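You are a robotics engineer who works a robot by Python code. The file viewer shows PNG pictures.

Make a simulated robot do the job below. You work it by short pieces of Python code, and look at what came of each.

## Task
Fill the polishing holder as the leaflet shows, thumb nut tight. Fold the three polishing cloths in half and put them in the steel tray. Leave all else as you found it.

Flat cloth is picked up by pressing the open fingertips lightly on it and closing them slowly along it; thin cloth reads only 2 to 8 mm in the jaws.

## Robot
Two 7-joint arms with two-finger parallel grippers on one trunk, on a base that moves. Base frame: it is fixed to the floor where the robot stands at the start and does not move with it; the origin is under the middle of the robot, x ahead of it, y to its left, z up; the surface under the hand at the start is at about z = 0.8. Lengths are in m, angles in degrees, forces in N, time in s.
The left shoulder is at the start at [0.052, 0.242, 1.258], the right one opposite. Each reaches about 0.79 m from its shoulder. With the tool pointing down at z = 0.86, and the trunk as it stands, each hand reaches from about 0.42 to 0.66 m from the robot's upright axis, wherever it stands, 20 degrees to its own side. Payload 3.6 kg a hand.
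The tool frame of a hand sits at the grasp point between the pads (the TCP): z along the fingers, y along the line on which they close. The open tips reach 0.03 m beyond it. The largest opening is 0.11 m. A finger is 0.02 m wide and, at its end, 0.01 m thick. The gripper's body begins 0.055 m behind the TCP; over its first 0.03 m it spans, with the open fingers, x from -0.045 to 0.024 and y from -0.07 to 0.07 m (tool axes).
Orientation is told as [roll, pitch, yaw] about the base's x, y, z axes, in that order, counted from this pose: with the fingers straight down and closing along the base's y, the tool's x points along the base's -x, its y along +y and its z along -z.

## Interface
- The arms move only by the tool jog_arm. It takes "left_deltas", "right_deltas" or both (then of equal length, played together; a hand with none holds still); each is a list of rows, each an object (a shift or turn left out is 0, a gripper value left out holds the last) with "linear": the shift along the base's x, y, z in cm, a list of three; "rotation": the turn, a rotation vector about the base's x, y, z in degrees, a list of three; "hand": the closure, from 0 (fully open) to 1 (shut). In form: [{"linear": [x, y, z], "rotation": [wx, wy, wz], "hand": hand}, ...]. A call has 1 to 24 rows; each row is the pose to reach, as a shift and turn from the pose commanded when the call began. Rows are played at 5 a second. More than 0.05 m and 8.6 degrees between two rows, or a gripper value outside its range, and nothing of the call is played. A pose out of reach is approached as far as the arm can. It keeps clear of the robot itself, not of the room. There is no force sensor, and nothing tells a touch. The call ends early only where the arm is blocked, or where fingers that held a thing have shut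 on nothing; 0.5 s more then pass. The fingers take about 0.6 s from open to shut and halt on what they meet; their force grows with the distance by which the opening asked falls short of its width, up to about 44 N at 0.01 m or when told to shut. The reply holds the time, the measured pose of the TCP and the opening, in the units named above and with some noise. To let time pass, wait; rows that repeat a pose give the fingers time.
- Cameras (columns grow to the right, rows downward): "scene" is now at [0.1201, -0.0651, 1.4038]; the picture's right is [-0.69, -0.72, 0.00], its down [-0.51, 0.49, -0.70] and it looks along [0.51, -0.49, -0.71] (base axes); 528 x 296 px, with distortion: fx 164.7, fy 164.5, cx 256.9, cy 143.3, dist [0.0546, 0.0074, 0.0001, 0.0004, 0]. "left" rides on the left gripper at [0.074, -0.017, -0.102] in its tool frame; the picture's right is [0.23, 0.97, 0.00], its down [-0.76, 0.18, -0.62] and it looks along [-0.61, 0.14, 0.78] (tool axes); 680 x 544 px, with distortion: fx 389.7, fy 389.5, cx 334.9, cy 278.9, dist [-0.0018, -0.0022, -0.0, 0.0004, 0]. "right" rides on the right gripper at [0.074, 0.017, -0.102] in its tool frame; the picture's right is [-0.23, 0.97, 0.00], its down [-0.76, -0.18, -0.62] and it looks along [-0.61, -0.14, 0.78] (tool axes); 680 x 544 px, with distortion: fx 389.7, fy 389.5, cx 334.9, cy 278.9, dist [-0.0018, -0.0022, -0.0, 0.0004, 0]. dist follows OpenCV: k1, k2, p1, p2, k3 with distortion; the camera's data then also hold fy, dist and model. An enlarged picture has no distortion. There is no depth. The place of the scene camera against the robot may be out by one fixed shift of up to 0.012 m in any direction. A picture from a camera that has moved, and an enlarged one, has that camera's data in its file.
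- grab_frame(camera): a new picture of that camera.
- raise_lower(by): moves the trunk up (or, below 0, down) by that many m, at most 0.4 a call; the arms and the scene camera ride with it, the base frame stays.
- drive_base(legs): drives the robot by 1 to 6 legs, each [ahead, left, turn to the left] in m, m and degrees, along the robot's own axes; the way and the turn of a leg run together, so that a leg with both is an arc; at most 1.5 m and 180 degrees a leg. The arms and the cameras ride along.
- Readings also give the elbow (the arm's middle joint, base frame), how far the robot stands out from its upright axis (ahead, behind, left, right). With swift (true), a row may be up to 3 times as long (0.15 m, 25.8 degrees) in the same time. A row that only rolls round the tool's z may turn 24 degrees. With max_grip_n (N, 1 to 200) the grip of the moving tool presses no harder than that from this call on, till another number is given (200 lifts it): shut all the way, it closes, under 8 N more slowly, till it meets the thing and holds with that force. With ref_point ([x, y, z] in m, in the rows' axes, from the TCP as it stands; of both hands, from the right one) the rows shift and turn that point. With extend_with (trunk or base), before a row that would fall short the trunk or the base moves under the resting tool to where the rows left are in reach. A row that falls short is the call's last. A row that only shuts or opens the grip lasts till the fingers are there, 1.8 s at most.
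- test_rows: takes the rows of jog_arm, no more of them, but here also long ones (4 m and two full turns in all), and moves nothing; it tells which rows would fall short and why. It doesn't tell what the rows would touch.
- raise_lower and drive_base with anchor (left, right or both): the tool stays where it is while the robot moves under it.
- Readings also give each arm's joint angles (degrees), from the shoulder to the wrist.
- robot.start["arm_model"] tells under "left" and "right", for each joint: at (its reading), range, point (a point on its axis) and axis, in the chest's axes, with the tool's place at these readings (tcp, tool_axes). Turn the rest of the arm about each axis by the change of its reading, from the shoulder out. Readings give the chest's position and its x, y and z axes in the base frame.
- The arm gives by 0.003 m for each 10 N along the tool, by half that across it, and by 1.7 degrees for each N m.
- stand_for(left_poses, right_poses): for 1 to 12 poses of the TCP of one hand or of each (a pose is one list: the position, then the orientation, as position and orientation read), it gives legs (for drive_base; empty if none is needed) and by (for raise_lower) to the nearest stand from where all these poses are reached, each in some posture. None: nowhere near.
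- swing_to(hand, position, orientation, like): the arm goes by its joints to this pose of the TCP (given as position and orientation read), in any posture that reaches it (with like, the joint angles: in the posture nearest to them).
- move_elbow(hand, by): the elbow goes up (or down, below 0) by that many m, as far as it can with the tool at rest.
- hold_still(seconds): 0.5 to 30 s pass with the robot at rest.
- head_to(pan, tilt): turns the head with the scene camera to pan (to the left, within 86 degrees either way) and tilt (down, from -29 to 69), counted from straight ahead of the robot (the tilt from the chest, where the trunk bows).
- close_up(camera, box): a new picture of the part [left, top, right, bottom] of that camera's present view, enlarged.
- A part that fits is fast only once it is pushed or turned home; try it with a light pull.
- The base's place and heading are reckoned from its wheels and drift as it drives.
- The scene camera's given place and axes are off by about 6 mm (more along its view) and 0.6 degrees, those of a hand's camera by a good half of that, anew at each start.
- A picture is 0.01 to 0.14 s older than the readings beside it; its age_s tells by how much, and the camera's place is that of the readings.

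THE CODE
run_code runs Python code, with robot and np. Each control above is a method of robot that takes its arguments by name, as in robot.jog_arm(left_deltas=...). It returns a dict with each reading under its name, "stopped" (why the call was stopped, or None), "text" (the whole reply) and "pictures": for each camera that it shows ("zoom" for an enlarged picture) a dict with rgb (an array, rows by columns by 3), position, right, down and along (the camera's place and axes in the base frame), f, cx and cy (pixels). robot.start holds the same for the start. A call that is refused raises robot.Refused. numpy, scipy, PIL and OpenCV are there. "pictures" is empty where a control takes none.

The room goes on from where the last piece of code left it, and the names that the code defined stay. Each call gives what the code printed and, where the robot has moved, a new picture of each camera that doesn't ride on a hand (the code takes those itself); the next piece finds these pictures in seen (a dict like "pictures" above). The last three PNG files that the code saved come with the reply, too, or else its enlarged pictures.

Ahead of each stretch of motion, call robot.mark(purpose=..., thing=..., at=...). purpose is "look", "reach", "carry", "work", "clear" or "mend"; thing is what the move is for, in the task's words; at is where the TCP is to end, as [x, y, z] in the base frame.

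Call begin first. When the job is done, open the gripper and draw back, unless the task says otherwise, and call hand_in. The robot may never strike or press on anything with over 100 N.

Request:
begin()

```text
The code runs in /workdir/runs/start0.
clock: 0.0
left_position: [0.3463, -0.0414, 0.9992]
left_orientation: [-0.2, -0.2, -0.3]
left_grip_width: 0.11
left_joint angles: [79.3, 6.5, -87.3, 104.9, 113.5, -116.1, 135.8]
left_elbow: [0.354, 0.2481, 1.173]
right_position: [0.3991, -0.4072, 0.9441]
right_orientation: [0.2, -0.4, 0.2]
right_grip_width: 0.11
right_joint angles: [45.6, -17.5, 54.2, 107.6, 72.0, 150.8, 52.6]
right_elbow: [0.2631, -0.171, 1.036]
trunk travel left (down, up): [-0.373, 0.391]
robot x, y, heading: [0.0013, 0.0001, 0.1]
stands out: [0.46, 0.27, 0.31, 0.48]
chest position: [0.0331, -0.0002, 1.2591]
chest axes: [[0.9959, 0.0, -0.0908], [0.0, 1.0, 0.0001], [0.0908, -0.0001, 0.9959]]
head pan, tilt: [-43.9, 45.3]
at 0 s; pictures: scene
```

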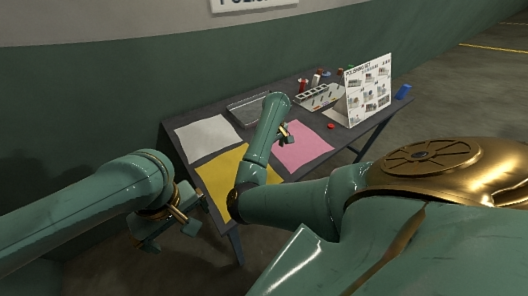

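```python
from PIL import Image
import json
def show(p,name):
    Image.fromarray(p['rgb']).save(name)
print({k:v for k,v in robot.start.items() if k not in ('pictures','text')})
r=robot.close_up(camera='scene',box=[280,40,420,140]); print(r['text']); z1=r['pictures']['zoom']
print({k:v for k,v in z1.items() if k!='rgb'}, z1['rgb'].shape)
show(z1,'z1.png')
r=robot.grab_frame(camera='right'); show(r['pictures']['right'],'r.png')
r=robot.grab_frame(camera='left'); show(r['pictures']['left'],'l.png')
```

```text
{'stopped': None, 'clock': 0.0, 'left_position': [0.3463, -0.0414, 0.9992], 'left_orientation': [-0.2, -0.2, -0.3], 'left_grip_width': 0.11, 'left_joint angles': [79.3, 6.5, -87.3, 104.9, 113.5, -116.1, 135.8], 'left_elbow': [0.354, 0.2481, 1.173], 'right_position': [0.3991, -0.4072, 0.9441], 'right_orientation': [0.2, -0.4, 0.2], 'right_grip_width': 0.11, 'right_joint angles': [45.6, -17.5, 54.2, 107.6, 72.0, 150.8, 52.6], 'right_elbow': [0.2631, -0.171, 1.036], 'trunk travel left (down, up)': [-0.373, 0.391], 'robot x, y, heading': [0.0013, 0.0001, 0.1], 'stands out': [0.46, 0.27, 0.31, 0.48], 'chest position': [0.0331, -0.0002, 1.2591], 'chest axes': [[0.9959, 0.0, -0.0908], [0.0, 1.0, 0.0001], [0.0908, -0.0001, 0.9959]], 'head pan, tilt': [-43.9, 45.3], 'arm_model': {'left': {'at': [79.32, 6.53, -87.31, 104.9, 113.46, -116.13, 135.83], 'range': [[-66.0, 170.0], [-23.0, 147.0], [-147.0, 147.0], [2.0, 144.0], [-164.0, 164.0], [-164.0, 164.0], [-172.0, 172.0]], 'point': [[0.0194, 0.1738, 0.0002], [0.0194, 0.2418, 0.0002], [0.1108, 0.2525, -0.017], [0.3275, 0.2484, -0.0564], [0.3435, 0.1531, -0.0548], [0.3171, -0.0405, -0.0408], [0.3223, -0.0407, -0.0955]], 'axis': [[0.0, -1.0, 0.0001], [0.1848, 0.0001, 0.9828], [-0.9764, -0.1137, 0.1836], [-0.1794, -0.0466, -0.9827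], [0.1348, 0.9883, -0.0715], [-0.6449, 0.6258, 0.4388], [-0.0945, 0.0039, 0.9955]], 'slides': [False, False, False, False, False, False, False], 'tcp': [0.3351, -0.0412, -0.2299], 'tool_axes': [[-0.9955, 0.0047, -0.0945], [0.005, 1.0, -0.0034], [0.0945, -0.0039, -0.9955]]}, 'right': {'at': [45.55, -17.45, 54.19, 107.62, 71.98, 150.78, 52.64], 'range': [[-66.0, 170.0], [-23.0, 147.0], [-147.0, 147.0], [2.0, 144.0], [-164.0, 164.0], [-164.0, 164.0], [-172.0, 172.0]], 'point': [[0.0194, -0.1736, 0.0002], [0.0194, -0.2416, 0.0002], [0.0831, -0.2135, -0.0623], [0.249, -0.1706, -0.2009], [0.3053, -0.2454, -0.1769], [0.3738, -0.4076, -0.091], [0.3792, -0.4074, -0.1458]], 'axis': [[0.0, -1.0, 0.0001], [-0.6999, -0.0001, -0.7142], [0.6813, 0.2999, -0.6677], [-0.4423, -0.5582, -0.702], [0.3497, -0.8281, 0.4382], [0.7366, -0.5211, -0.4312], [0.099, 0.0034, -0.9951]], 'slides': [False, False, False, False, False, False, False], 'tcp': [0.3926, -0.4069, -0.2801], 'tool_axes': [[-0.9951, -0.0038, -0.099], [-0.0041, 1.0, 0.003], [0.099, 0.0034, -0.9951]]}}}
3.02 times; it has an f, cx and cy of its own
{'position': array([ 0.1201, -0.0651,  1.4038]), 'right': array([-6.94e-01, -7.20e-01,  3.00e-04]), 'down': array([-0.5117,  0.493 , -0.7037]), 'along': array([ 0.5065, -0.4885, -0.7105]), 'f': 497.6, 'cx': -3.7, 'cy': 305.5, 'age_s': 0.049} (296, 528, 3)
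at 0 s; pictures: z1.png, r.png, l.png
```

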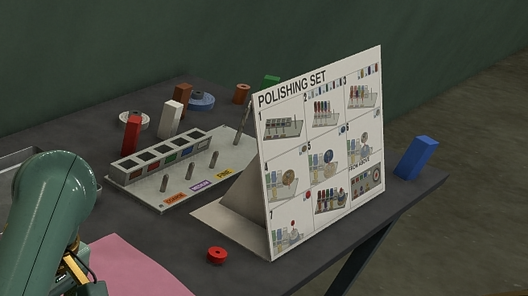

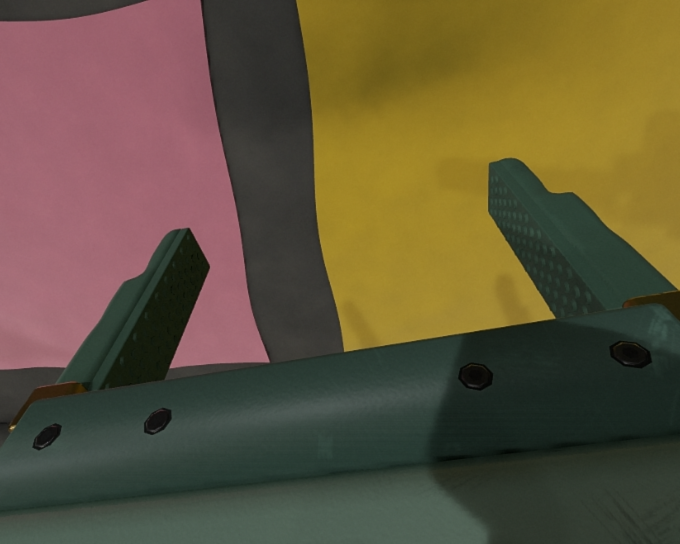

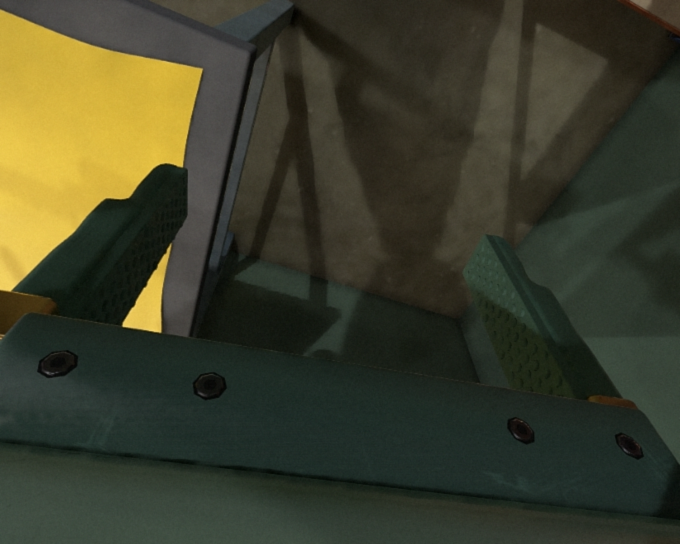

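```python
def cu(cam,box,name,scale=2):
    r=robot.close_up(camera=cam,box=box); z=r['pictures']['zoom']
    im=Image.fromarray(z['rgb']); 
    if scale!=1: im=im.resize((im.width*scale,im.height*scale),Image.LANCZOS)
    im.save(name); return z
za=cu('scene',[338,50,398,95],'a.png')
zb=cu('scene',[338,85,398,130],'b.png')
zc=cu('scene',[285,62,365,112],'c.png')
print(za['f'],zb['f'],zc['f'])
```

```text
1099.0 1097.0 982.4
at 0 s; pictures: a.png, b.png, c.png
```

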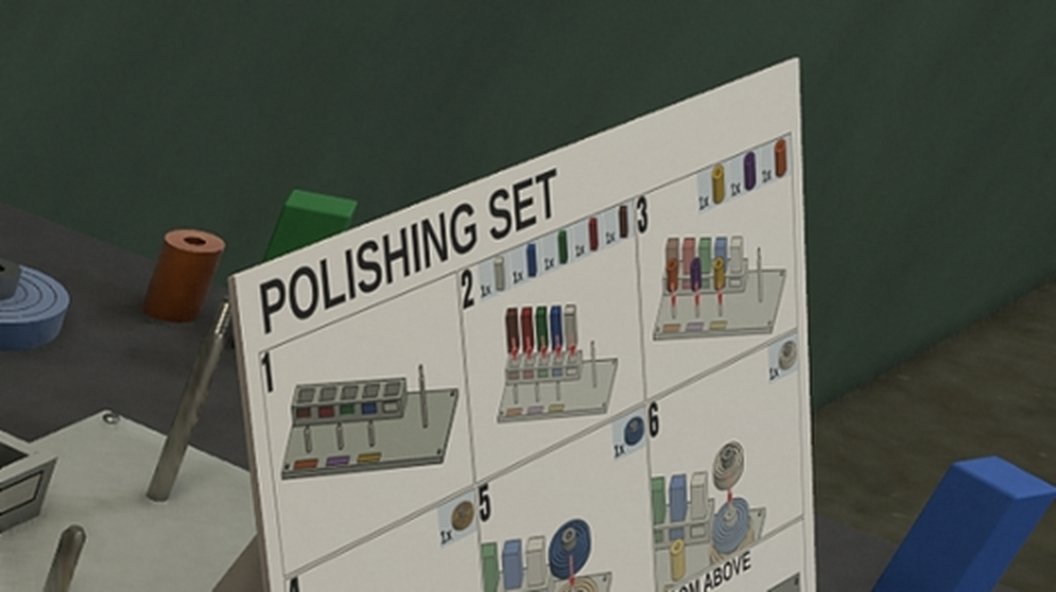

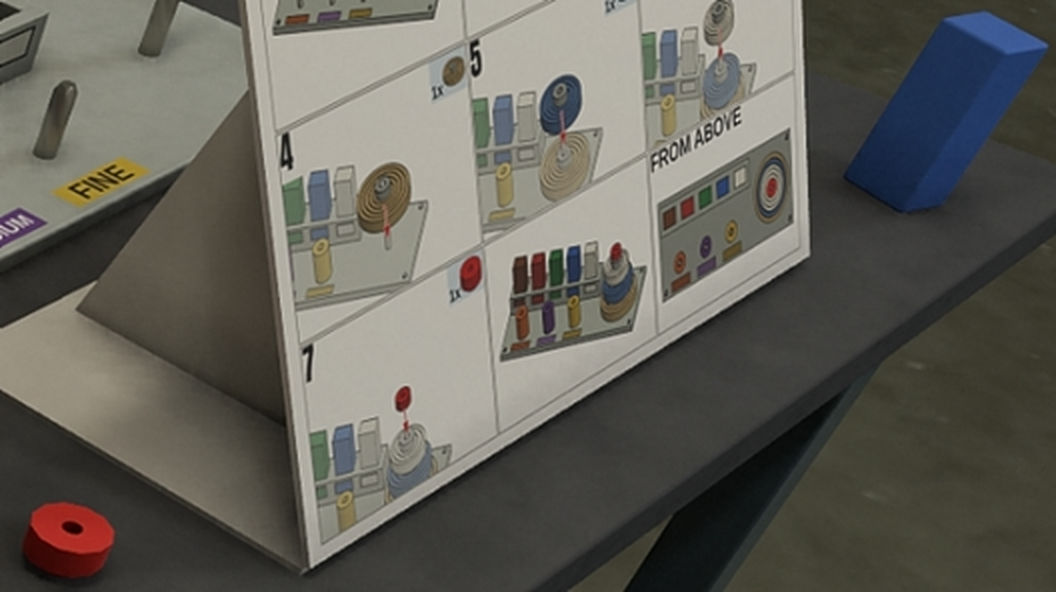

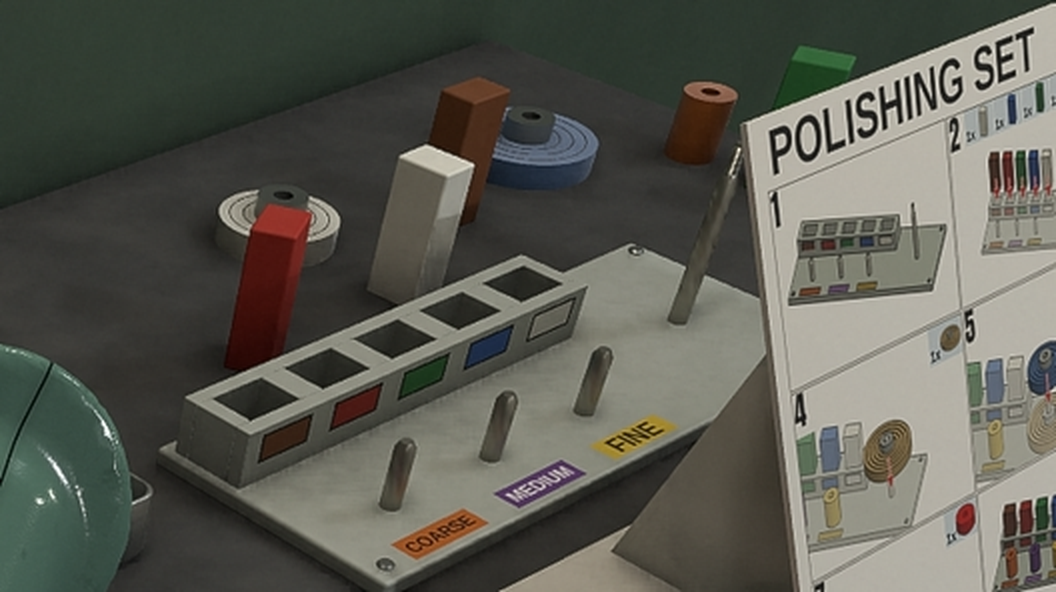

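```python
import cv2
def ray(p,u,v):
    if 'dist' in p and p['dist'] is not None:
        K=np.array([[p['f'],0,p['cx']],[0,p.get('fy',p['f']),p['cy']],[0,0,1.]])
        x,y=cv2.undistortPoints(np.array([[[u,v]]],float),K,np.array(p['dist'],float))[0,0]
    else:
        x=(u-p['cx'])/p['f']; y=(v-p['cy'])/p.get('fy',p['f'])
    d=np.array(p['right'])*x+np.array(p['down'])*y+np.array(p['along'])
    return np.array(p['position'],float),d/np.linalg.norm(d)
def unp(p,u,v,z=0.8):
    o,d=ray(p,u,v); return o+d*(z-o[2])/d[2]
def proj(p,X):
    X=np.atleast_2d(np.array(X,float))-np.array(p['position'])
    x=X@np.array(p['right']); y=X@np.array(p['down']); z=X@np.array(p['along'])
    x/=z;y/=z
    if 'dist' in p and p['dist'] is not None:
        k1,k2,p1,p2,k3=p['dist']; r2=x*x+y*y
        s=1+k1*r2+k2*r2*r2+k3*r2**3
        x,y=x*s+2*p1*x*y+p2*(r2+2*x*x), y*s+p1*(r2+2*y*y)+2*p2*x*y
    return np.stack([x*p['f']+p['cx'],y*p.get('fy',p['f'])+p['cy']],1)
S0=robot.grab_frame(camera='scene')['pictures']['scene']
print({k:v for k,v in S0.items() if k!='rgb'})
np.set_printoptions(precision=4,suppress=True)
for n,(u,v) in dict(tNL=(223,232),tFL=(160,121),tFR=(323,66),tNR=(414,98),nut=(331,127),blue=(399,99),leafL=(350,129),leafR=(390,104),gc1=(174,129),gc2=(220,114),gc3=(243,141),gc4=(190,162),y1=(196,169),y2=(246,143),y3=(225,222),p1=(296,120),p2=(334,148),p3=(292,173)).items():
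    print(n,unp(S0,u,v))
def topdown(p,x0,x1,y0,y1,z=0.8,res=0.001,name='top.png'):
    # x up, y left
    H=int((x1-x0)/res);W=int((y1-y0)/res)
    xs=x1-np.arange(H)*res; ys=y1-np.arange(W)*res
    X,Y=np.meshgrid(xs,ys,indexing='ij')
    P=np.stack([X.ravel(),Y.ravel(),np.full(X.size,z)],1)
    uv=proj(p,P).reshape(H,W,2).astype(np.float32)
    im=cv2.remap(p['rgb'],uv[...,0],uv[...,1],cv2.INTER_CUBIC)
    im=np.ascontiguousarray(im)
    st=0.1 if (x1-x0)>0.35 else 0.02
    for x in np.arange(np.ceil(x0/st)*st,x1,st):
        r=int((x1-x)/res); cv2.line(im,(0,r),(12,r),(255,255,0),1); cv2.putText(im,'%.2f'%x,(14,r+4),0,0.4,(255,255,0),1)
    for y in np.arange(np.ceil(y0/st)*st,y1,st):
        c=int((y1-y)/res); cv2.line(im,(c,0),(c,12),(255,255,0),1); cv2.putText(im,'%.2f'%y,(c-15,24),0,0.4,(255,255,0),1)
    if name: Image.fromarray(im).save(name)
    return im
zz=cu('scene',[150,50,420,240],'a.png')
_=topdown(zz,0.0,1.1,-1.6,0.1,res=0.0015)
```

```text
{'position': array([ 0.1201, -0.0651,  1.4038]), 'right': array([-6.94e-01, -7.20e-01,  3.00e-04]), 'down': array([-0.5117,  0.493 , -0.7037]), 'along': array([ 0.5065, -0.4885, -0.7105]), 'f': 164.7, 'cx': 256.9, 'cy': 143.3, 'fy': 164.5, 'dist': array([0.0546, 0.0074, 0.0001, 0.0004, 0.    ]), 'model': 'radial', 'age_s': 0.049}
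tNL [ 0.3297 -0.1107  0.8   ]
tFL [ 1.0742 -0.2006  0.8   ]
tFR [ 0.8532 -1.6244  0.8   ]
tNR [ 0.1348 -1.5195  0.8   ]
nut [ 0.3537 -0.8716  0.8   ]
blue [ 0.1953 -1.4457  0.8   ]
leafL [ 0.2734 -0.9288  0.8   ]
leafR [ 0.2135 -1.3435  0.8   ]
gc1 [ 0.9511 -0.226   0.8   ]
gc2 [ 0.8954 -0.4932  0.8   ]
gc3 [ 0.6132 -0.4396  0.8   ]
gc4 [ 0.6768 -0.1746  0.8   ]
y1 [ 0.6223 -0.1742  0.8   ]
y2 [ 0.5912 -0.4412  0.8   ]
y3 [ 0.3505 -0.1338  0.8   ]
p1 [ 0.5297 -0.7845  0.8   ]
p2 [ 0.2617 -0.7328  0.8   ]
p3 [ 0.313  -0.4638  0.8   ]
at 0 s; pictures: a.png, top.png
```

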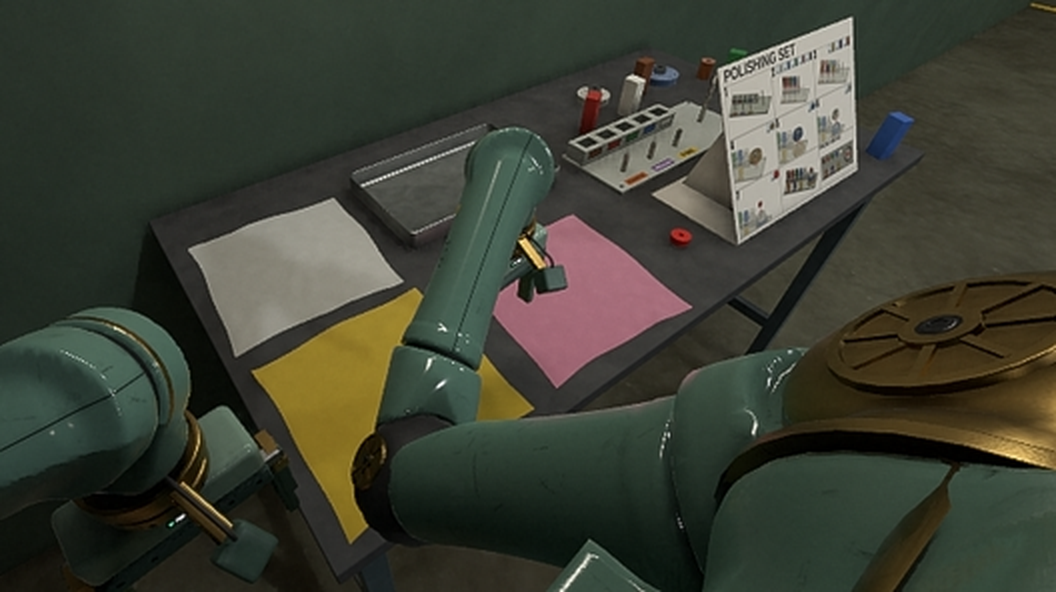

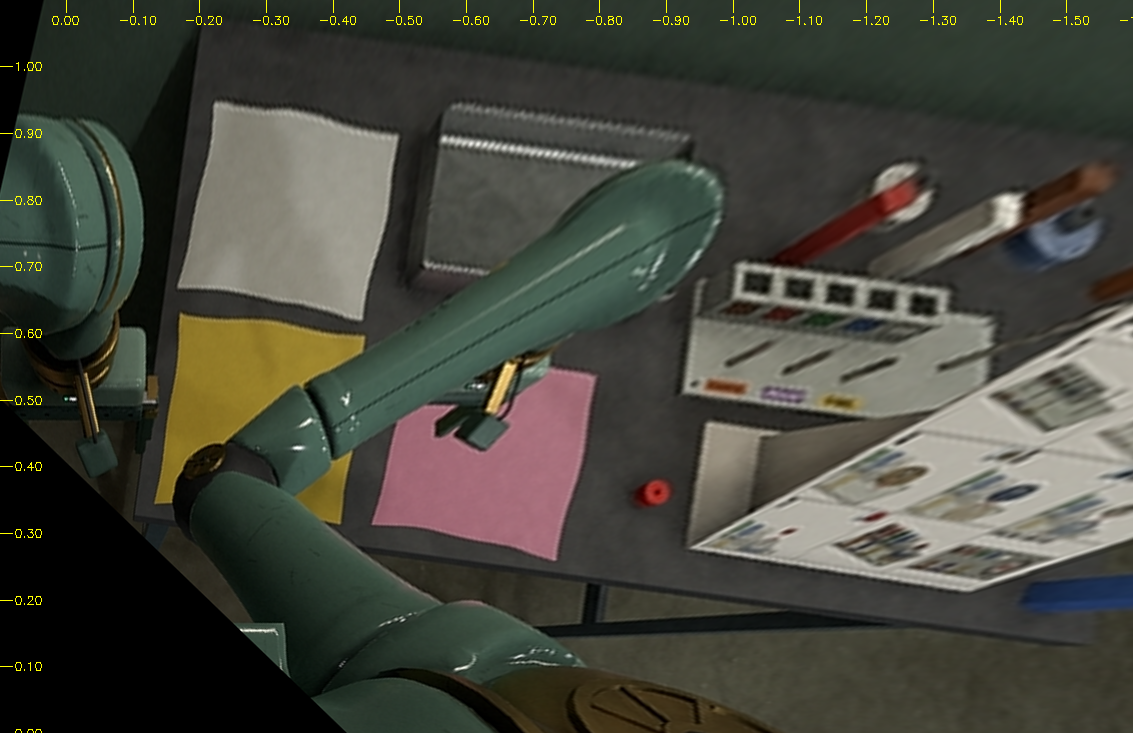

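```python
for x in (0.6,0.7,0.8,0.9,1.0):
    for z in (0.83,0.95):
        r=robot.stand_for(right_poses=[[x,-0.24,z,0,0,0]])
        print(x,z,r['text'][:300].replace('\n',' | '))
print(robot.test_rows(right_deltas=[{'linear':[30,16,-10]}])['text'])
print(robot.test_rows(right_deltas=[{'linear':[40,16,-10]}])['text'])
print(robot.test_rows(right_deltas=[{'linear':[50,16,-10]}])['text'])
```

```text
0.6 0.83 legs: [] | by: -0.2
0.6 0.95 legs: [[0.075, 0.0, 0.0]] | by: 0.0
0.7 0.83 legs: [[0.075, 0.0, 0.0]] | by: -0.3
0.7 0.95 legs: [[0.075, 0.0, 0.0], [0.0, 0.0, 15.0]] | by: -0.1
0.8 0.83 legs: [[0.375, 0.15, 0.0]] | by: 0.0
0.8 0.95 legs: [[0.375, 0.15, 0.0]] | by: 0.0
0.9 0.83 legs: [[0.375, 0.15, 0.0]] | by: -0.1
0.9 0.95 legs: [[0.375, 0.15, 0.0]] | by: -0.1
1.0 0.83 legs: [[0.45, 0.15, 0.0]] | by: -0.2
1.0 0.95 legs: [[0.525, 0.15, 0.0]] | by: 0.0
right hand would fall short: row 1 (row 1: the arm is stretched; short by 0.09 m and 0.0 degrees; the last pose is in reach with the trunk moved by -0.25 m; with extend_with the robot looks for a place from which the rows are in reach)
right hand would fall short: row 1 (row 1: the arm is stretched; short by 0.192 m and 0.0 degrees; no clear posture reaches the last pose from here; it does with the base 0.1 m ahead and 0.0 to the left and the trunk moved by -0.3; with extend_with the robot looks for a place from which the rows are in reach)
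right hand would fall short: row 1 (row 1: the arm is stretched; short by 0.292 m and 0.0 degrees; no clear posture reaches the last pose from here; it does with the base 0.2 m ahead and 0.0 to the left and the trunk moved by -0.3; with extend_with the robot looks for a place from which the rows are in reach)
at 0 s; pictures: scene
```

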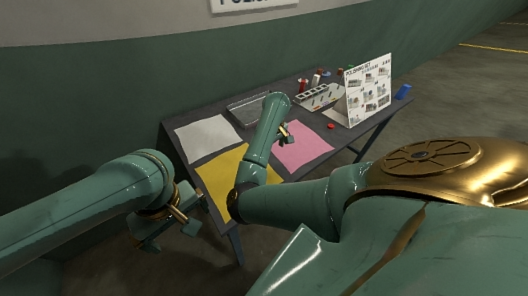

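```python
z=cu('scene',[330,0,528,200],'a.png')
im=topdown(S0,-1.2,1.5,-3.2,0.8,z=0.0,res=0.004,name='floor.png')
z=cu('scene',[190,0,320,40],'b.png',1)
from scipy.spatial.transform import Rotation as Rot
from scipy.optimize import least_squares
AM=robot.start['arm_model']
def fk_chest(hand,q):
    m=AM[hand]; R=np.eye(3); t=np.zeros(3); pts=[]
    for i in range(7):
        a=np.array(m['axis'][i]); a=a/np.linalg.norm(a); p=np.array(m['point'][i])
        pts.append(R@p+t)
        Ri=Rot.from_rotvec(a*np.radians(q[i]-m['at'][i])).as_matrix()
        t=t+R@(p-Ri@p); R=R@Ri
    return R@np.array(m['tcp'])+t, R@np.array(m['tool_axes']).T, np.array(pts)
R0=np.diag([-1.,1,-1])
def ori2R(o): return Rot.from_euler('xyz',o,degrees=True).as_matrix()@R0
def R2ori(R): return Rot.from_matrix(R@R0.T).as_euler('xyz',degrees=True)
def fk(hand,q,st):
    C=np.array(st['chest axes']).T; c=np.array(st['chest position'])
    p,R,pts=fk_chest(hand,q); return C@p+c, C@R, pts@C.T+c
for h in ('left','right'):
    p,R,pts=fk(h,robot.start[h+'_joint angles'],robot.start); print(p,R2ori(R)); print(pts)
    print(fk_chest(h,np.zeros(7)))
```

```text
[ 0.3455 -0.0416  0.9997] [-0.2465 -0.1368 -0.3128]
[[ 0.0524  0.1736  1.2576]
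 [ 0.0524  0.2416  1.2576]
 [ 0.1419  0.2523  1.2321]
 [ 0.3541  0.248   1.1731]
 [ 0.3701  0.1527  1.1733]
 [ 0.345  -0.0409  1.1897]
 [ 0.3452 -0.0411  1.1347]]
(array([ 0.0198,  0.2418, -0.7898]), array([[-1.    ,  0.0003,  0.0005],
       [ 0.0004,  1.    , -0.0001],
       [-0.0005, -0.    , -1.    ]]), array([[ 0.0194,  0.1738,  0.0002],
       [ 0.0194,  0.2418,  0.0002],
       [ 0.0194,  0.2418, -0.0934],
       [ 0.0487,  0.2418, -0.3118],
       [ 0.0196,  0.2418, -0.4039],
       [ 0.0197,  0.2418, -0.5998],
       [ 0.0197,  0.2417, -0.6548]]))
[ 0.3991 -0.4066  0.9445] [ 0.2738 -0.5357  0.2928]
[[ 0.0524 -0.1738  1.2575]
 [ 0.0524 -0.2418  1.2575]
 [ 0.1102 -0.2136  1.1896]
 [ 0.263  -0.1705  1.0366]
 [ 0.3213 -0.2453  1.0554]
 [ 0.3974 -0.4075  1.1346]
 [ 0.3978 -0.4073  1.0795]]
(array([ 0.0198, -0.2414, -0.7899]), array([[-1.    ,  0.0002,  0.0005],
       [ 0.0002,  1.    , -0.0001],
       [-0.0005, -0.0001, -1.    ]]), array([[ 0.0194, -0.1736,  0.0002],
       [ 0.0194, -0.2416,  0.0002],
       [ 0.0194, -0.2416, -0.0934],
       [ 0.0488, -0.2415, -0.3118],
       [ 0.0196, -0.2415, -0.4039],
       [ 0.0197, -0.2415, -0.5999],
       [ 0.0197, -0.2414, -0.6549]]))
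at 0 s; pictures: a.png, floor.png, b.png
```

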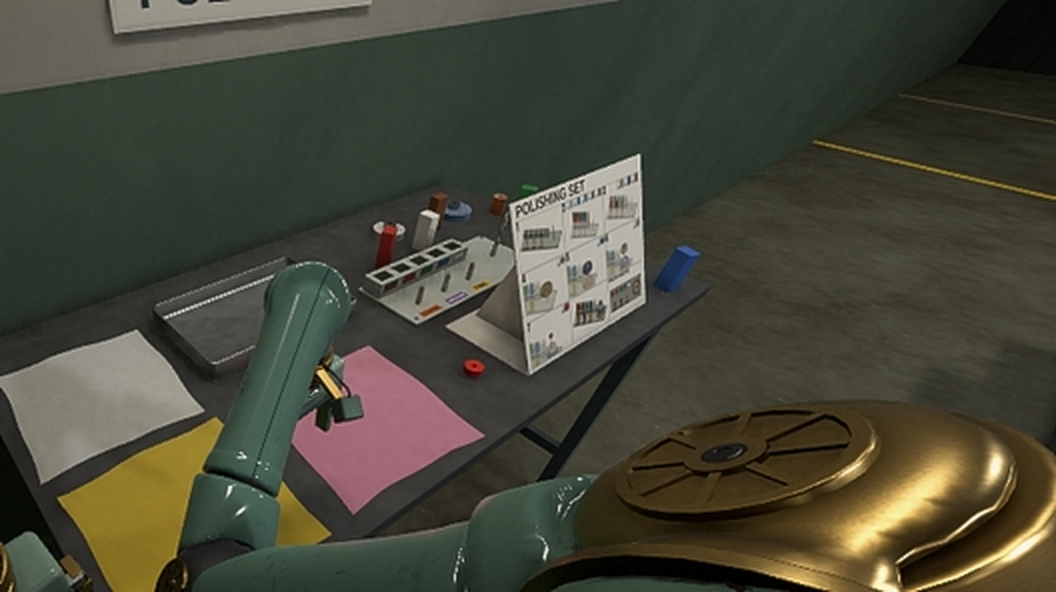

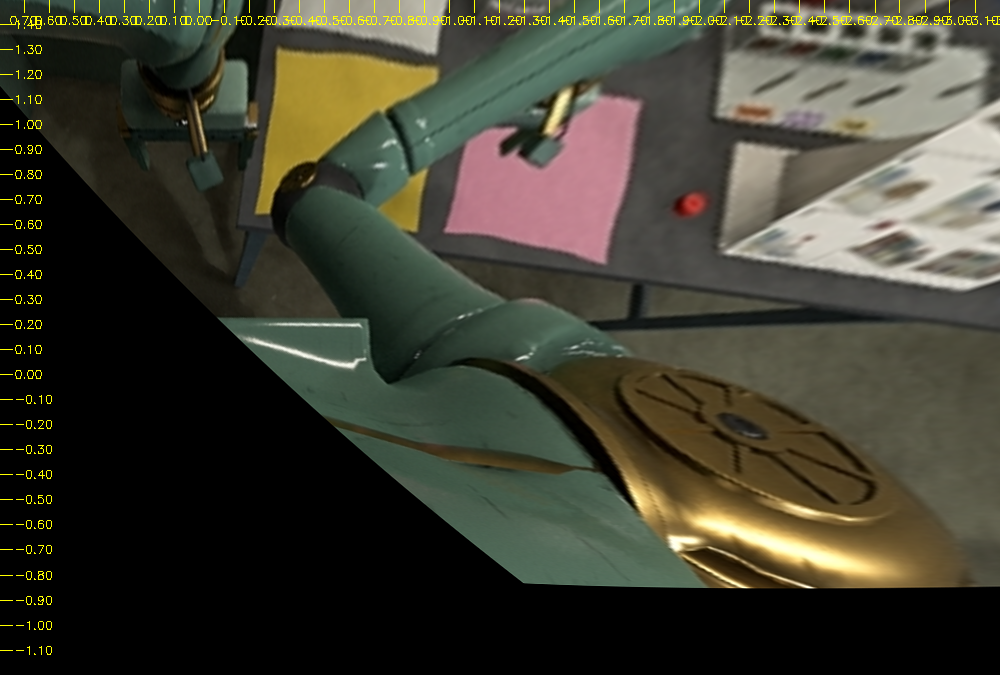

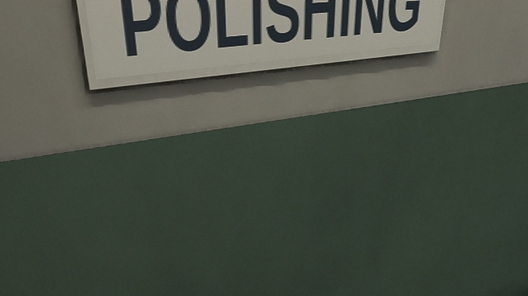

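```python
zz=cu('scene',[330,45,420,135],'a.png',2)
print({k:v for k,v in zz.items() if k!='rgb'})
robot.mark(purpose='look',thing='way along the table',at=robot.start['right_position'])
st=robot.head_to(pan=-84,tilt=35)
print(st['text'])
```

```text
{'position': array([ 0.1201, -0.0651,  1.4038]), 'right': array([-0.694 , -0.72  ,  0.0003]), 'down': array([-0.5117,  0.493 , -0.7037]), 'along': array([ 0.5065, -0.4885, -0.7105]), 'f': 557.0, 'cx': -117.4, 'cy': 322.8, 'age_s': 0.049}
clock: 1.5
left_position: [0.3463, -0.0414, 0.9992]
left_orientation: [-0.2, -0.2, -0.3]
left_grip_width: 0.11
left_joint angles: [79.3, 6.5, -87.3, 104.9, 113.5, -116.1, 135.8]
left_elbow: [0.354, 0.2481, 1.173]
right_position: [0.399, -0.4072, 0.9441]
right_orientation: [0.2, -0.4, 0.2]
right_grip_width: 0.11
right_joint angles: [45.6, -17.5, 54.2, 107.6, 72.0, 150.8, 52.6]
right_elbow: [0.2631, -0.171, 1.036]
trunk travel left (down, up): [-0.373, 0.391]
robot x, y, heading: [0.0013, 0.0001, 0.1]
stands out: [0.46, 0.27, 0.31, 0.48]
chest position: [0.0331, -0.0002, 1.2591]
chest axes: [[0.9959, 0.0, -0.0908], [0.0, 1.0, 0.0001], [0.0908, -0.0001, 0.9959]]
head pan, tilt: [-84.0, 35.1]
at 1 s; pictures: scene, a.png
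```

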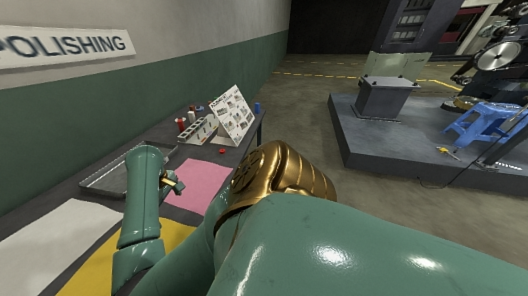

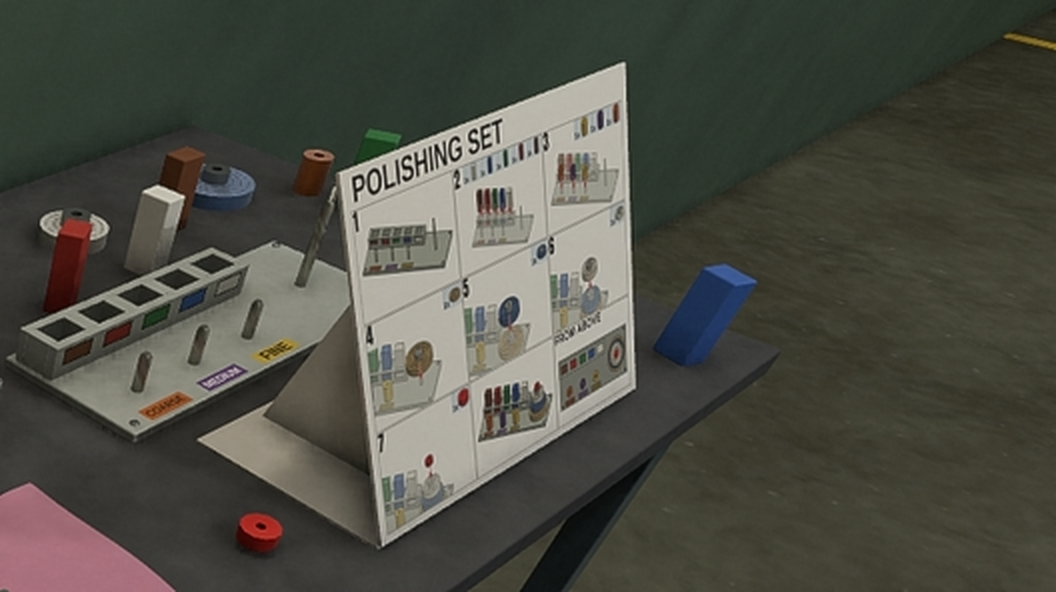

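```python
S1=seen['scene']
for n,(u,v) in dict(platNear=(345,167),platFar=(328,106),platR=(527,196),wall=(282,56)).items(): print(n,unp(S1,u,v,0.0))
def U2(p,u,v,z=0.8): return unp(p,(u+0.5)/2-0.5,(v+0.5)/2-0.5,z)
def R2(p,u,v): return ray(p,(u+0.5)/2-0.5,(v+0.5)/2-0.5)
BL=U2(zz,381,547); BR=U2(zz,636,390); print(BL,BR,np.linalg.norm(BL-BR))
vv=(BL-BR)/np.linalg.norm(BL-BR); print('table yaw',np.degrees(np.arctan2(vv[1],vv[0]))-90)
for B,(u,v) in ((BL,(338,171)),(BR,(625,62))):
    o,d=R2(zz,u,v); t=((B-o)@vv)/(d@vv); print('top',o+t*d)
print('corner',U2(zz,780,353),'far',U2(zz,186,128),'foot',U2(zz,197,440),'nut',U2(zz,259,526,0.815),'nutb',U2(zz,259,540,0.8))
print('wall',U2(zz,640,237,0),U2(zz,1050,3,0))
z2=cu('scene',[160,70,290,170],'a.png',2)
z3=cu('scene',[300,60,528,220],'b.png',2)
```

```text
platNear [-0.8565 -1.7241  0.    ]
platFar [-1.1192 -3.6845 -0.    ]
platR [-2.3292 -1.5255  0.    ]
wall [ -0.2545 -10.9822   0.    ]
[ 0.2774 -0.9321  0.8   ] [ 0.2103 -1.3468  0.8   ] 0.4201664917121104
table yaw -9.180745344735968
top [ 0.4271 -0.9563  1.0617]
top [ 0.3602 -1.3711  1.0616]
corner [ 0.1307 -1.5298  0.8   ] far [ 0.8808 -1.6245  0.8   ] foot [ 0.4661 -0.9585  0.8   ] nut [ 0.3561 -0.8636  0.815 ] nutb [ 0.3528 -0.8669  0.8   ]
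wall [ 0.5853 -3.9009  0.    ] [ 0.1284 -7.4702  0.    ]
at 1 s; pictures: a.png, b.png
```

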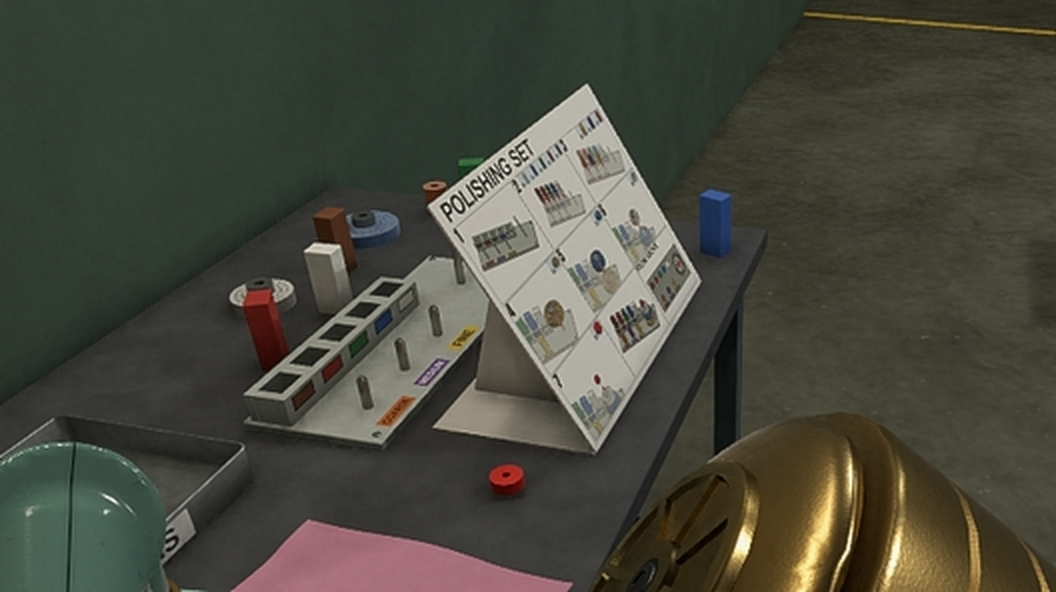

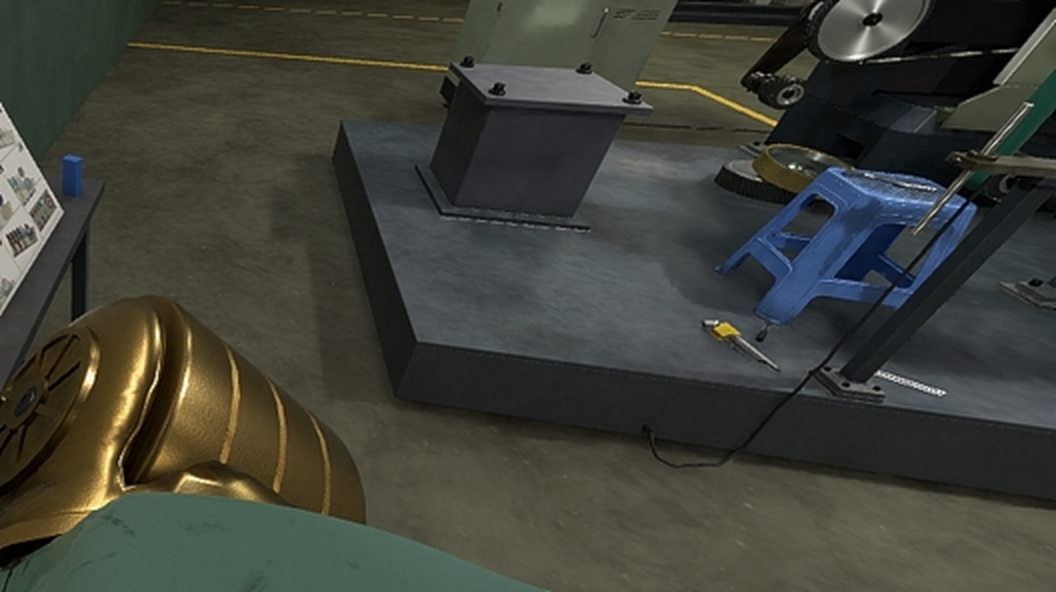

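```python
TY=np.radians(-7.4); TO=np.array([0.131,-1.53])
def T2B(u,v):
    return TO+np.array([np.cos(TY)*u-np.sin(TY)*v, np.sin(TY)*u+np.cos(TY)*v])
def B2T(p):
    d=np.array(p[:2])-TO; return np.array([np.cos(TY)*d[0]+np.sin(TY)*d[1], -np.sin(TY)*d[0]+np.cos(TY)*d[1]])
def leg(a,b):
    # a,b: x,y,heading(deg) ; constant body twist
    th=np.radians(a[2]); d=np.array(b[:2])-np.array(a[:2])
    d=np.array([np.cos(th)*d[0]+np.sin(th)*d[1],-np.sin(th)*d[0]+np.cos(th)*d[1]])
    w=np.radians(b[2]-a[2])
    if abs(w)>1e-6:
        V=np.array([[np.sin(w),-(1-np.cos(w))],[1-np.cos(w),np.sin(w)]])/w
        d=np.linalg.solve(V,d)
    return [float(d[0]),float(d[1]),float(np.degrees(w))]
def legs_to(st,wps):
    a=st['robot x, y, heading']; L=[]
    for b in wps: L.append(leg(a,b)); a=b
    return L
def TP(u,v,h): return [*T2B(u,v),h+np.degrees(TY)]
def brief(st):
    for k in ('stopped','clock','left_position','left_orientation','left_grip_width','left_joint angles','left_elbow','right_position','right_orientation','right_grip_width','right_joint angles','right_elbow','robot x, y, heading','stands out','chest position'): print(k,st.get(k))
L=legs_to(st,[TP(-0.41,1.2,0),TP(-0.41,0.39,0)]); print(L)
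robot.mark(purpose='reach',thing='thumb nut and blue bar',at=[*T2B(-0.01,-0.02),0.944])
st=robot.drive_base(legs=L); brief(st)
robot.mark(purpose='look',thing='leaflet',at=st['right_position'])
st=robot.head_to(pan=0,tilt=52)
```

```text
[[-0.10386726634694039, -0.2947037522061627, -7.500000000000001], [0.0, -0.81, 0.0]]
stopped None
clock 8.9
left_position [0.1285, -1.1709, 0.9995]
left_orientation [-0.2, -0.2, -6.3]
left_grip_width 0.11
left_joint angles [79.4, 6.5, -87.3, 104.9, 113.5, -116.1, 135.8]
left_elbow [0.167, -0.8841, 1.173]
right_position [0.1421, -1.5402, 0.9436]
right_orientation [0.3, -0.4, -5.8]
right_grip_width 0.11
right_joint angles [45.6, -17.4, 54.2, 107.6, 72.0, 150.8, 52.6]
right_elbow [0.032, -1.291, 1.0371]
robot x, y, heading [-0.2116, -1.0942, -6.1]
stands out [0.46, 0.32, 0.31, 0.48]
chest position [-0.1788, -1.0974, 1.2591]
at 11 s; pictures: scene
```

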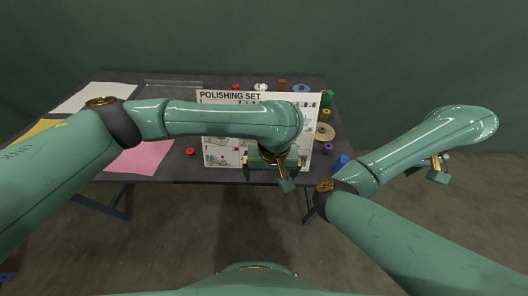

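```python
S2=seen['scene']; print({k:v for k,v in S2.items() if k!='rgb'})
za=cu('scene',[170,135,230,175],'a.png',2)
zb=cu('scene',[290,75,370,185],'b.png',2)
zc=cu('scene',[60,170,400,296],'c.png',2)
```

```text
{'position': array([-0.0737, -1.1074,  1.3931]), 'right': array([-0.1051, -0.9945, -0.0001]), 'down': array([-0.7844,  0.083 , -0.6146]), 'along': array([ 0.6112, -0.0645, -0.7888]), 'f': 164.7, 'cx': 256.9, 'cy': 143.3, 'fy': 164.5, 'dist': array([0.0546, 0.0074, 0.0001, 0.0004, 0.    ]), 'model': 'radial', 'age_s': 0.031}
at 11 s; pictures: a.png, b.png, c.png
```

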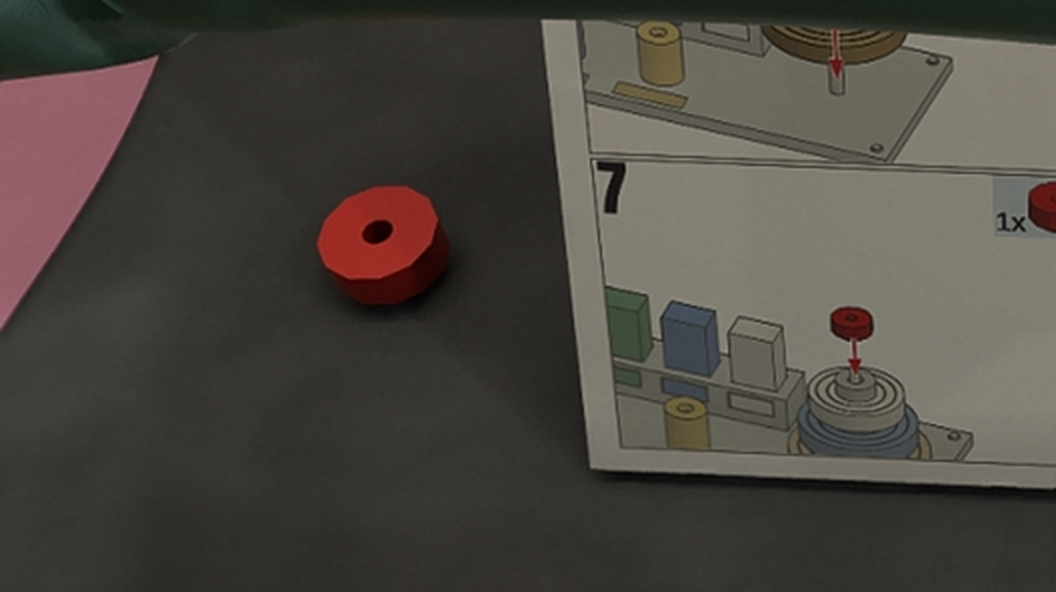

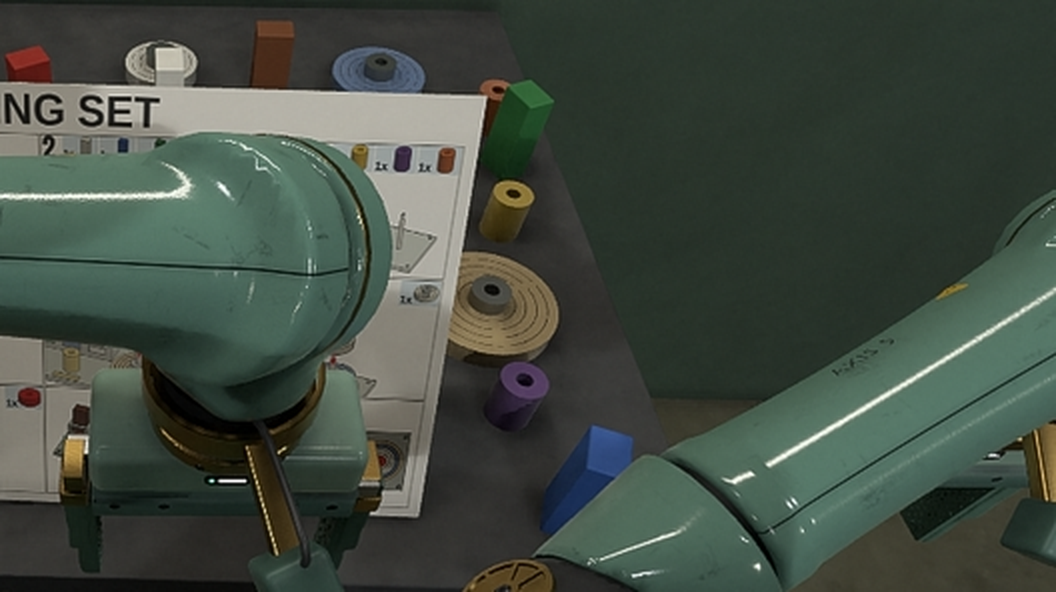

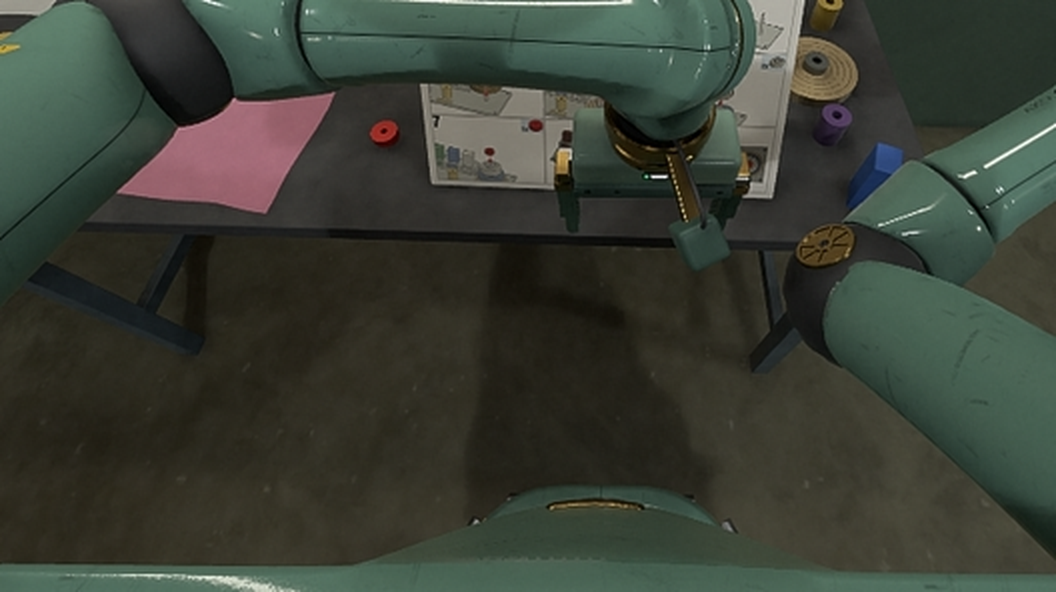

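```python
zb=cu('scene',[320,140,364,180],'b.png',2)
zg=cu('scene',[300,85,350,120],'c.png',2)
print('nut',U2(za,377,231,0.816), 'leafBL',U2(za,590,469), 'edge',U2(za,318,243,0.816),U2(za,440,222,0.816))
for n,p in dict(legNL=(200,355),legNR=(757,373),legNL2=(188,352)).items(): print(n,U2(zc,*p,0),B2T(U2(zc,*p,0)))
print('edge',U2(zc,120,226),U2(zc,750,243))
print('leaf',U2(zc,431,184),U2(zc,773,197))
```

```text
nut [ 0.3643 -0.8666  0.816 ] leafBL [ 0.2877 -0.9301  0.8   ] edge [ 0.3617 -0.8503  0.816 ] [ 0.3656 -0.8844  0.816 ]
legNL [ 0.3591 -0.1805  0.    ] [0.0524 1.3676]
legNR [ 0.1801 -1.497   0.    ] [0.0445 0.039 ]
legNL2 [ 0.3692 -0.1495  0.    ] [0.0584 1.3997]
edge [ 0.2692 -0.5691  0.8   ] [ 0.1701 -1.3036  0.8   ]
leaf [ 0.288  -0.9295  0.8   ] [ 0.2255 -1.3477  0.8   ]
at 11 s; pictures: b.png, c.png
```

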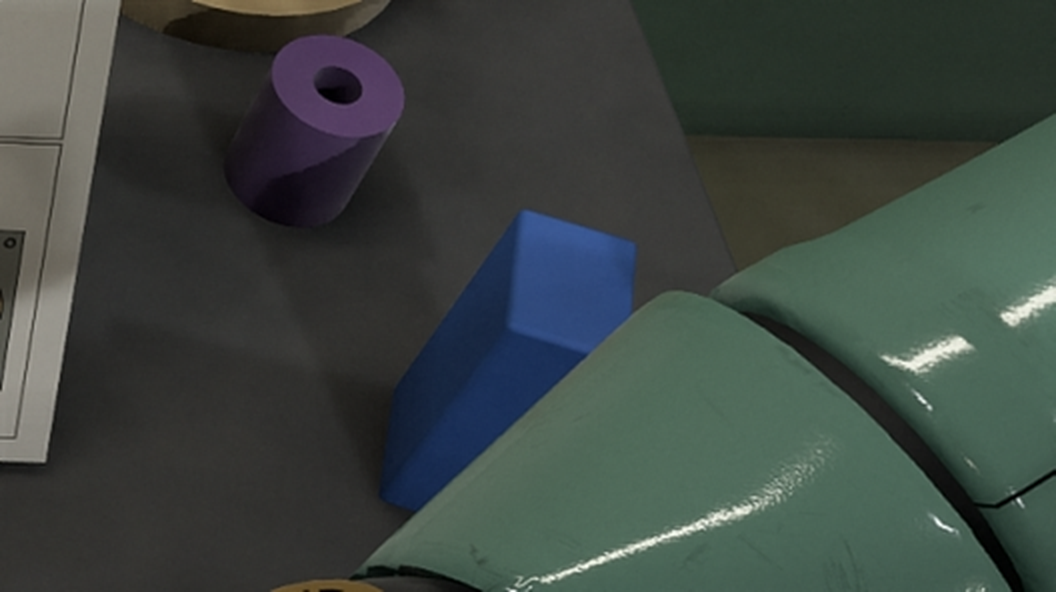

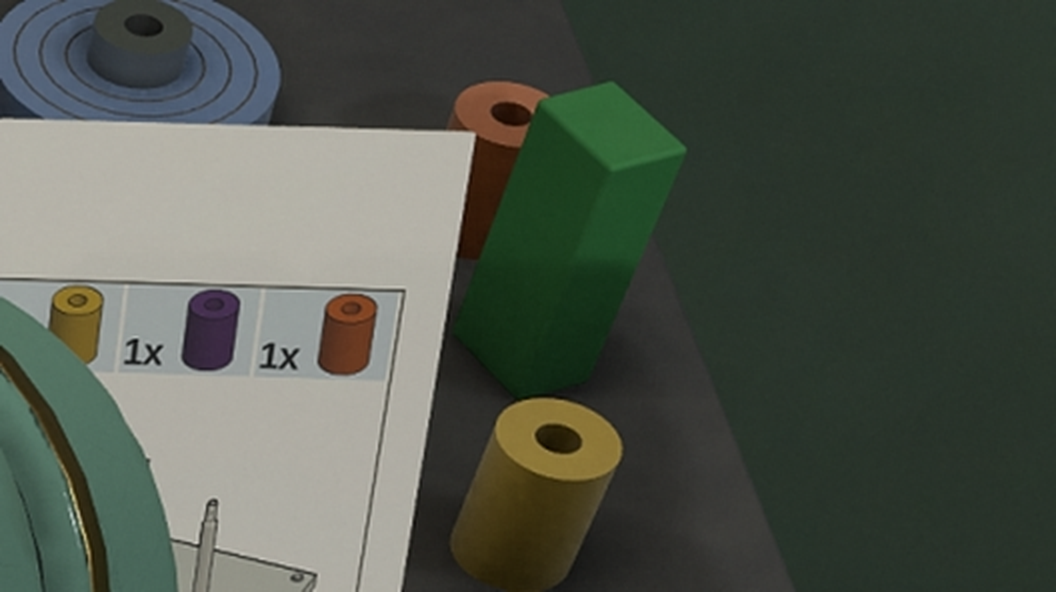

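```python
def height(p,base,top,z0=0.8,f=None):
    f=f or R2
    o,d=f(p,*base); B=o+d*(z0-o[2])/d[2]
    o,d=f(p,*top); t=((B-o)[:2]@d[:2])/(d[:2]@d[:2]); return B,(o+t*d)
print(height(zb,(379,497),(508,328)))
print(height(zg,(520,399),(611,171)))
def quad(p,pts,z):
    P=np.array([U2(p,*q,z) for q in pts]); 
    for i in range(len(P)-1):
        d=P[i+1]-P[i]; print('  side',np.linalg.norm(d).round(4),np.degrees(np.arctan2(d[1],d[0])).round(1))
    print(P)
    return P
quad(zb,[(508,328),(523,210),(636,243)],0.89)
quad(zg,[(611,171),(537,101),(612,82),(686,150),(611,171)],0.89)
print(height(zb,(288,172),(338,85)))
print(U2(zb,272,75,0.85),U2(zb,404,97,0.85),U2(zb,314,80,0.85),U2(zb,362,89,0.85))
zc2=zc
zh=zz
# pockets from start view
print([U2(zh,*q,0.845) for q in [(20,329),(57,350),(248,265),(214,247)]])
print([U2(zh,*q,0.845) for q in [(35,330),(60,343),(84,331),(60,319)]])
```

```text
(array([ 0.2041, -1.4324,  0.8   ]), array([ 0.2037, -1.4327,  0.8865]))
(array([ 0.5833, -1.5411,  0.8   ]), array([ 0.5836, -1.5406,  0.8864]))
  side 0.0367 -28.6
  side 0.0264 -117.6
[[ 0.2018 -1.4305  0.89  ]
 [ 0.234  -1.448   0.89  ]
 [ 0.2218 -1.4714  0.89  ]]
  side 0.0369 14.7
  side 0.027 -75.0
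  side 0.0364 -165.5
  side 0.0269 106.2
[[ 0.5789 -1.5375  0.89  ]
 [ 0.6146 -1.5282  0.89  ]
 [ 0.6216 -1.5542  0.89  ]
 [ 0.5864 -1.5634  0.89  ]
 [ 0.5789 -1.5375  0.89  ]]
(array([ 0.3092, -1.4459,  0.8   ]), array([ 0.3091, -1.4461,  0.8426]))
[ 0.3092 -1.4246  0.85  ] [ 0.298  -1.4581  0.85  ] [ 0.3063 -1.4356  0.85  ] [ 0.3019 -1.4476  0.85  ]
[array([ 0.6609, -0.934 ,  0.845 ]), array([ 0.6123, -0.9276,  0.845 ]), array([ 0.5735, -1.2179,  0.845 ]), array([ 0.6207, -1.2294,  0.845 ])]
[array([ 0.6496, -0.943 ,  0.845 ]), array([ 0.618 , -0.9404,  0.845 ]), array([ 0.6151, -0.9761,  0.845 ]), array([ 0.6452, -0.9785,  0.845 ])]
at 11 s; pictures: none, as the robot has not moved
```

```python
def inrobot(st,p):
    x,y,h=st['robot x, y, heading']; h=np.radians(h); d=np.array(p[:2])-[x,y]
    return np.array([np.cos(h)*d[0]+np.sin(h)*d[1],-np.sin(h)*d[0]+np.cos(h)*d[1],p[2]])
for q in [(600,486),(475,520),(728,525),(512,497),(692,498)]:
    print(q,[inrobot(st,U2(zc2,*q,z)).round(3) for z in (0.1,0.3,0.7,1.0)])
zf=cu('scene',[190,245,330,296],'a.png',2)
print(height(zc2,(195,350),(145,305),0.0))
```

```text
(600, 486) [array([0.208, 0.008, 0.1  ]), array([0.197, 0.007, 0.3  ]), array([0.176, 0.005, 0.7  ]), array([0.16 , 0.003, 1.   ])]
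(475, 520) [array([0.155, 0.245, 0.1  ]), array([0.152, 0.207, 0.3  ]), array([0.147, 0.132, 0.7  ]), array([0.143, 0.075, 1.   ])]
(728, 525) [array([ 0.148, -0.233,  0.1  ]), array([ 0.146, -0.197,  0.3  ]), array([ 0.144, -0.125,  0.7  ]), array([ 0.141, -0.07 ,  1.   ])]
(512, 497) [array([0.19 , 0.178, 0.1  ]), array([0.182, 0.151, 0.3  ]), array([0.166, 0.096, 0.7  ]), array([0.154, 0.055, 1.   ])]
(692, 498) [array([ 0.189, -0.17 ,  0.1  ]), array([ 0.181, -0.143,  0.3  ]), array([ 0.166, -0.09 ,  0.7  ]), array([ 0.154, -0.051,  1.   ])]
(array([ 0.3721, -0.1646,  0.    ]), array([ 0.4042, -0.1812,  0.2269]))
at 11 s; pictures: a.png
```

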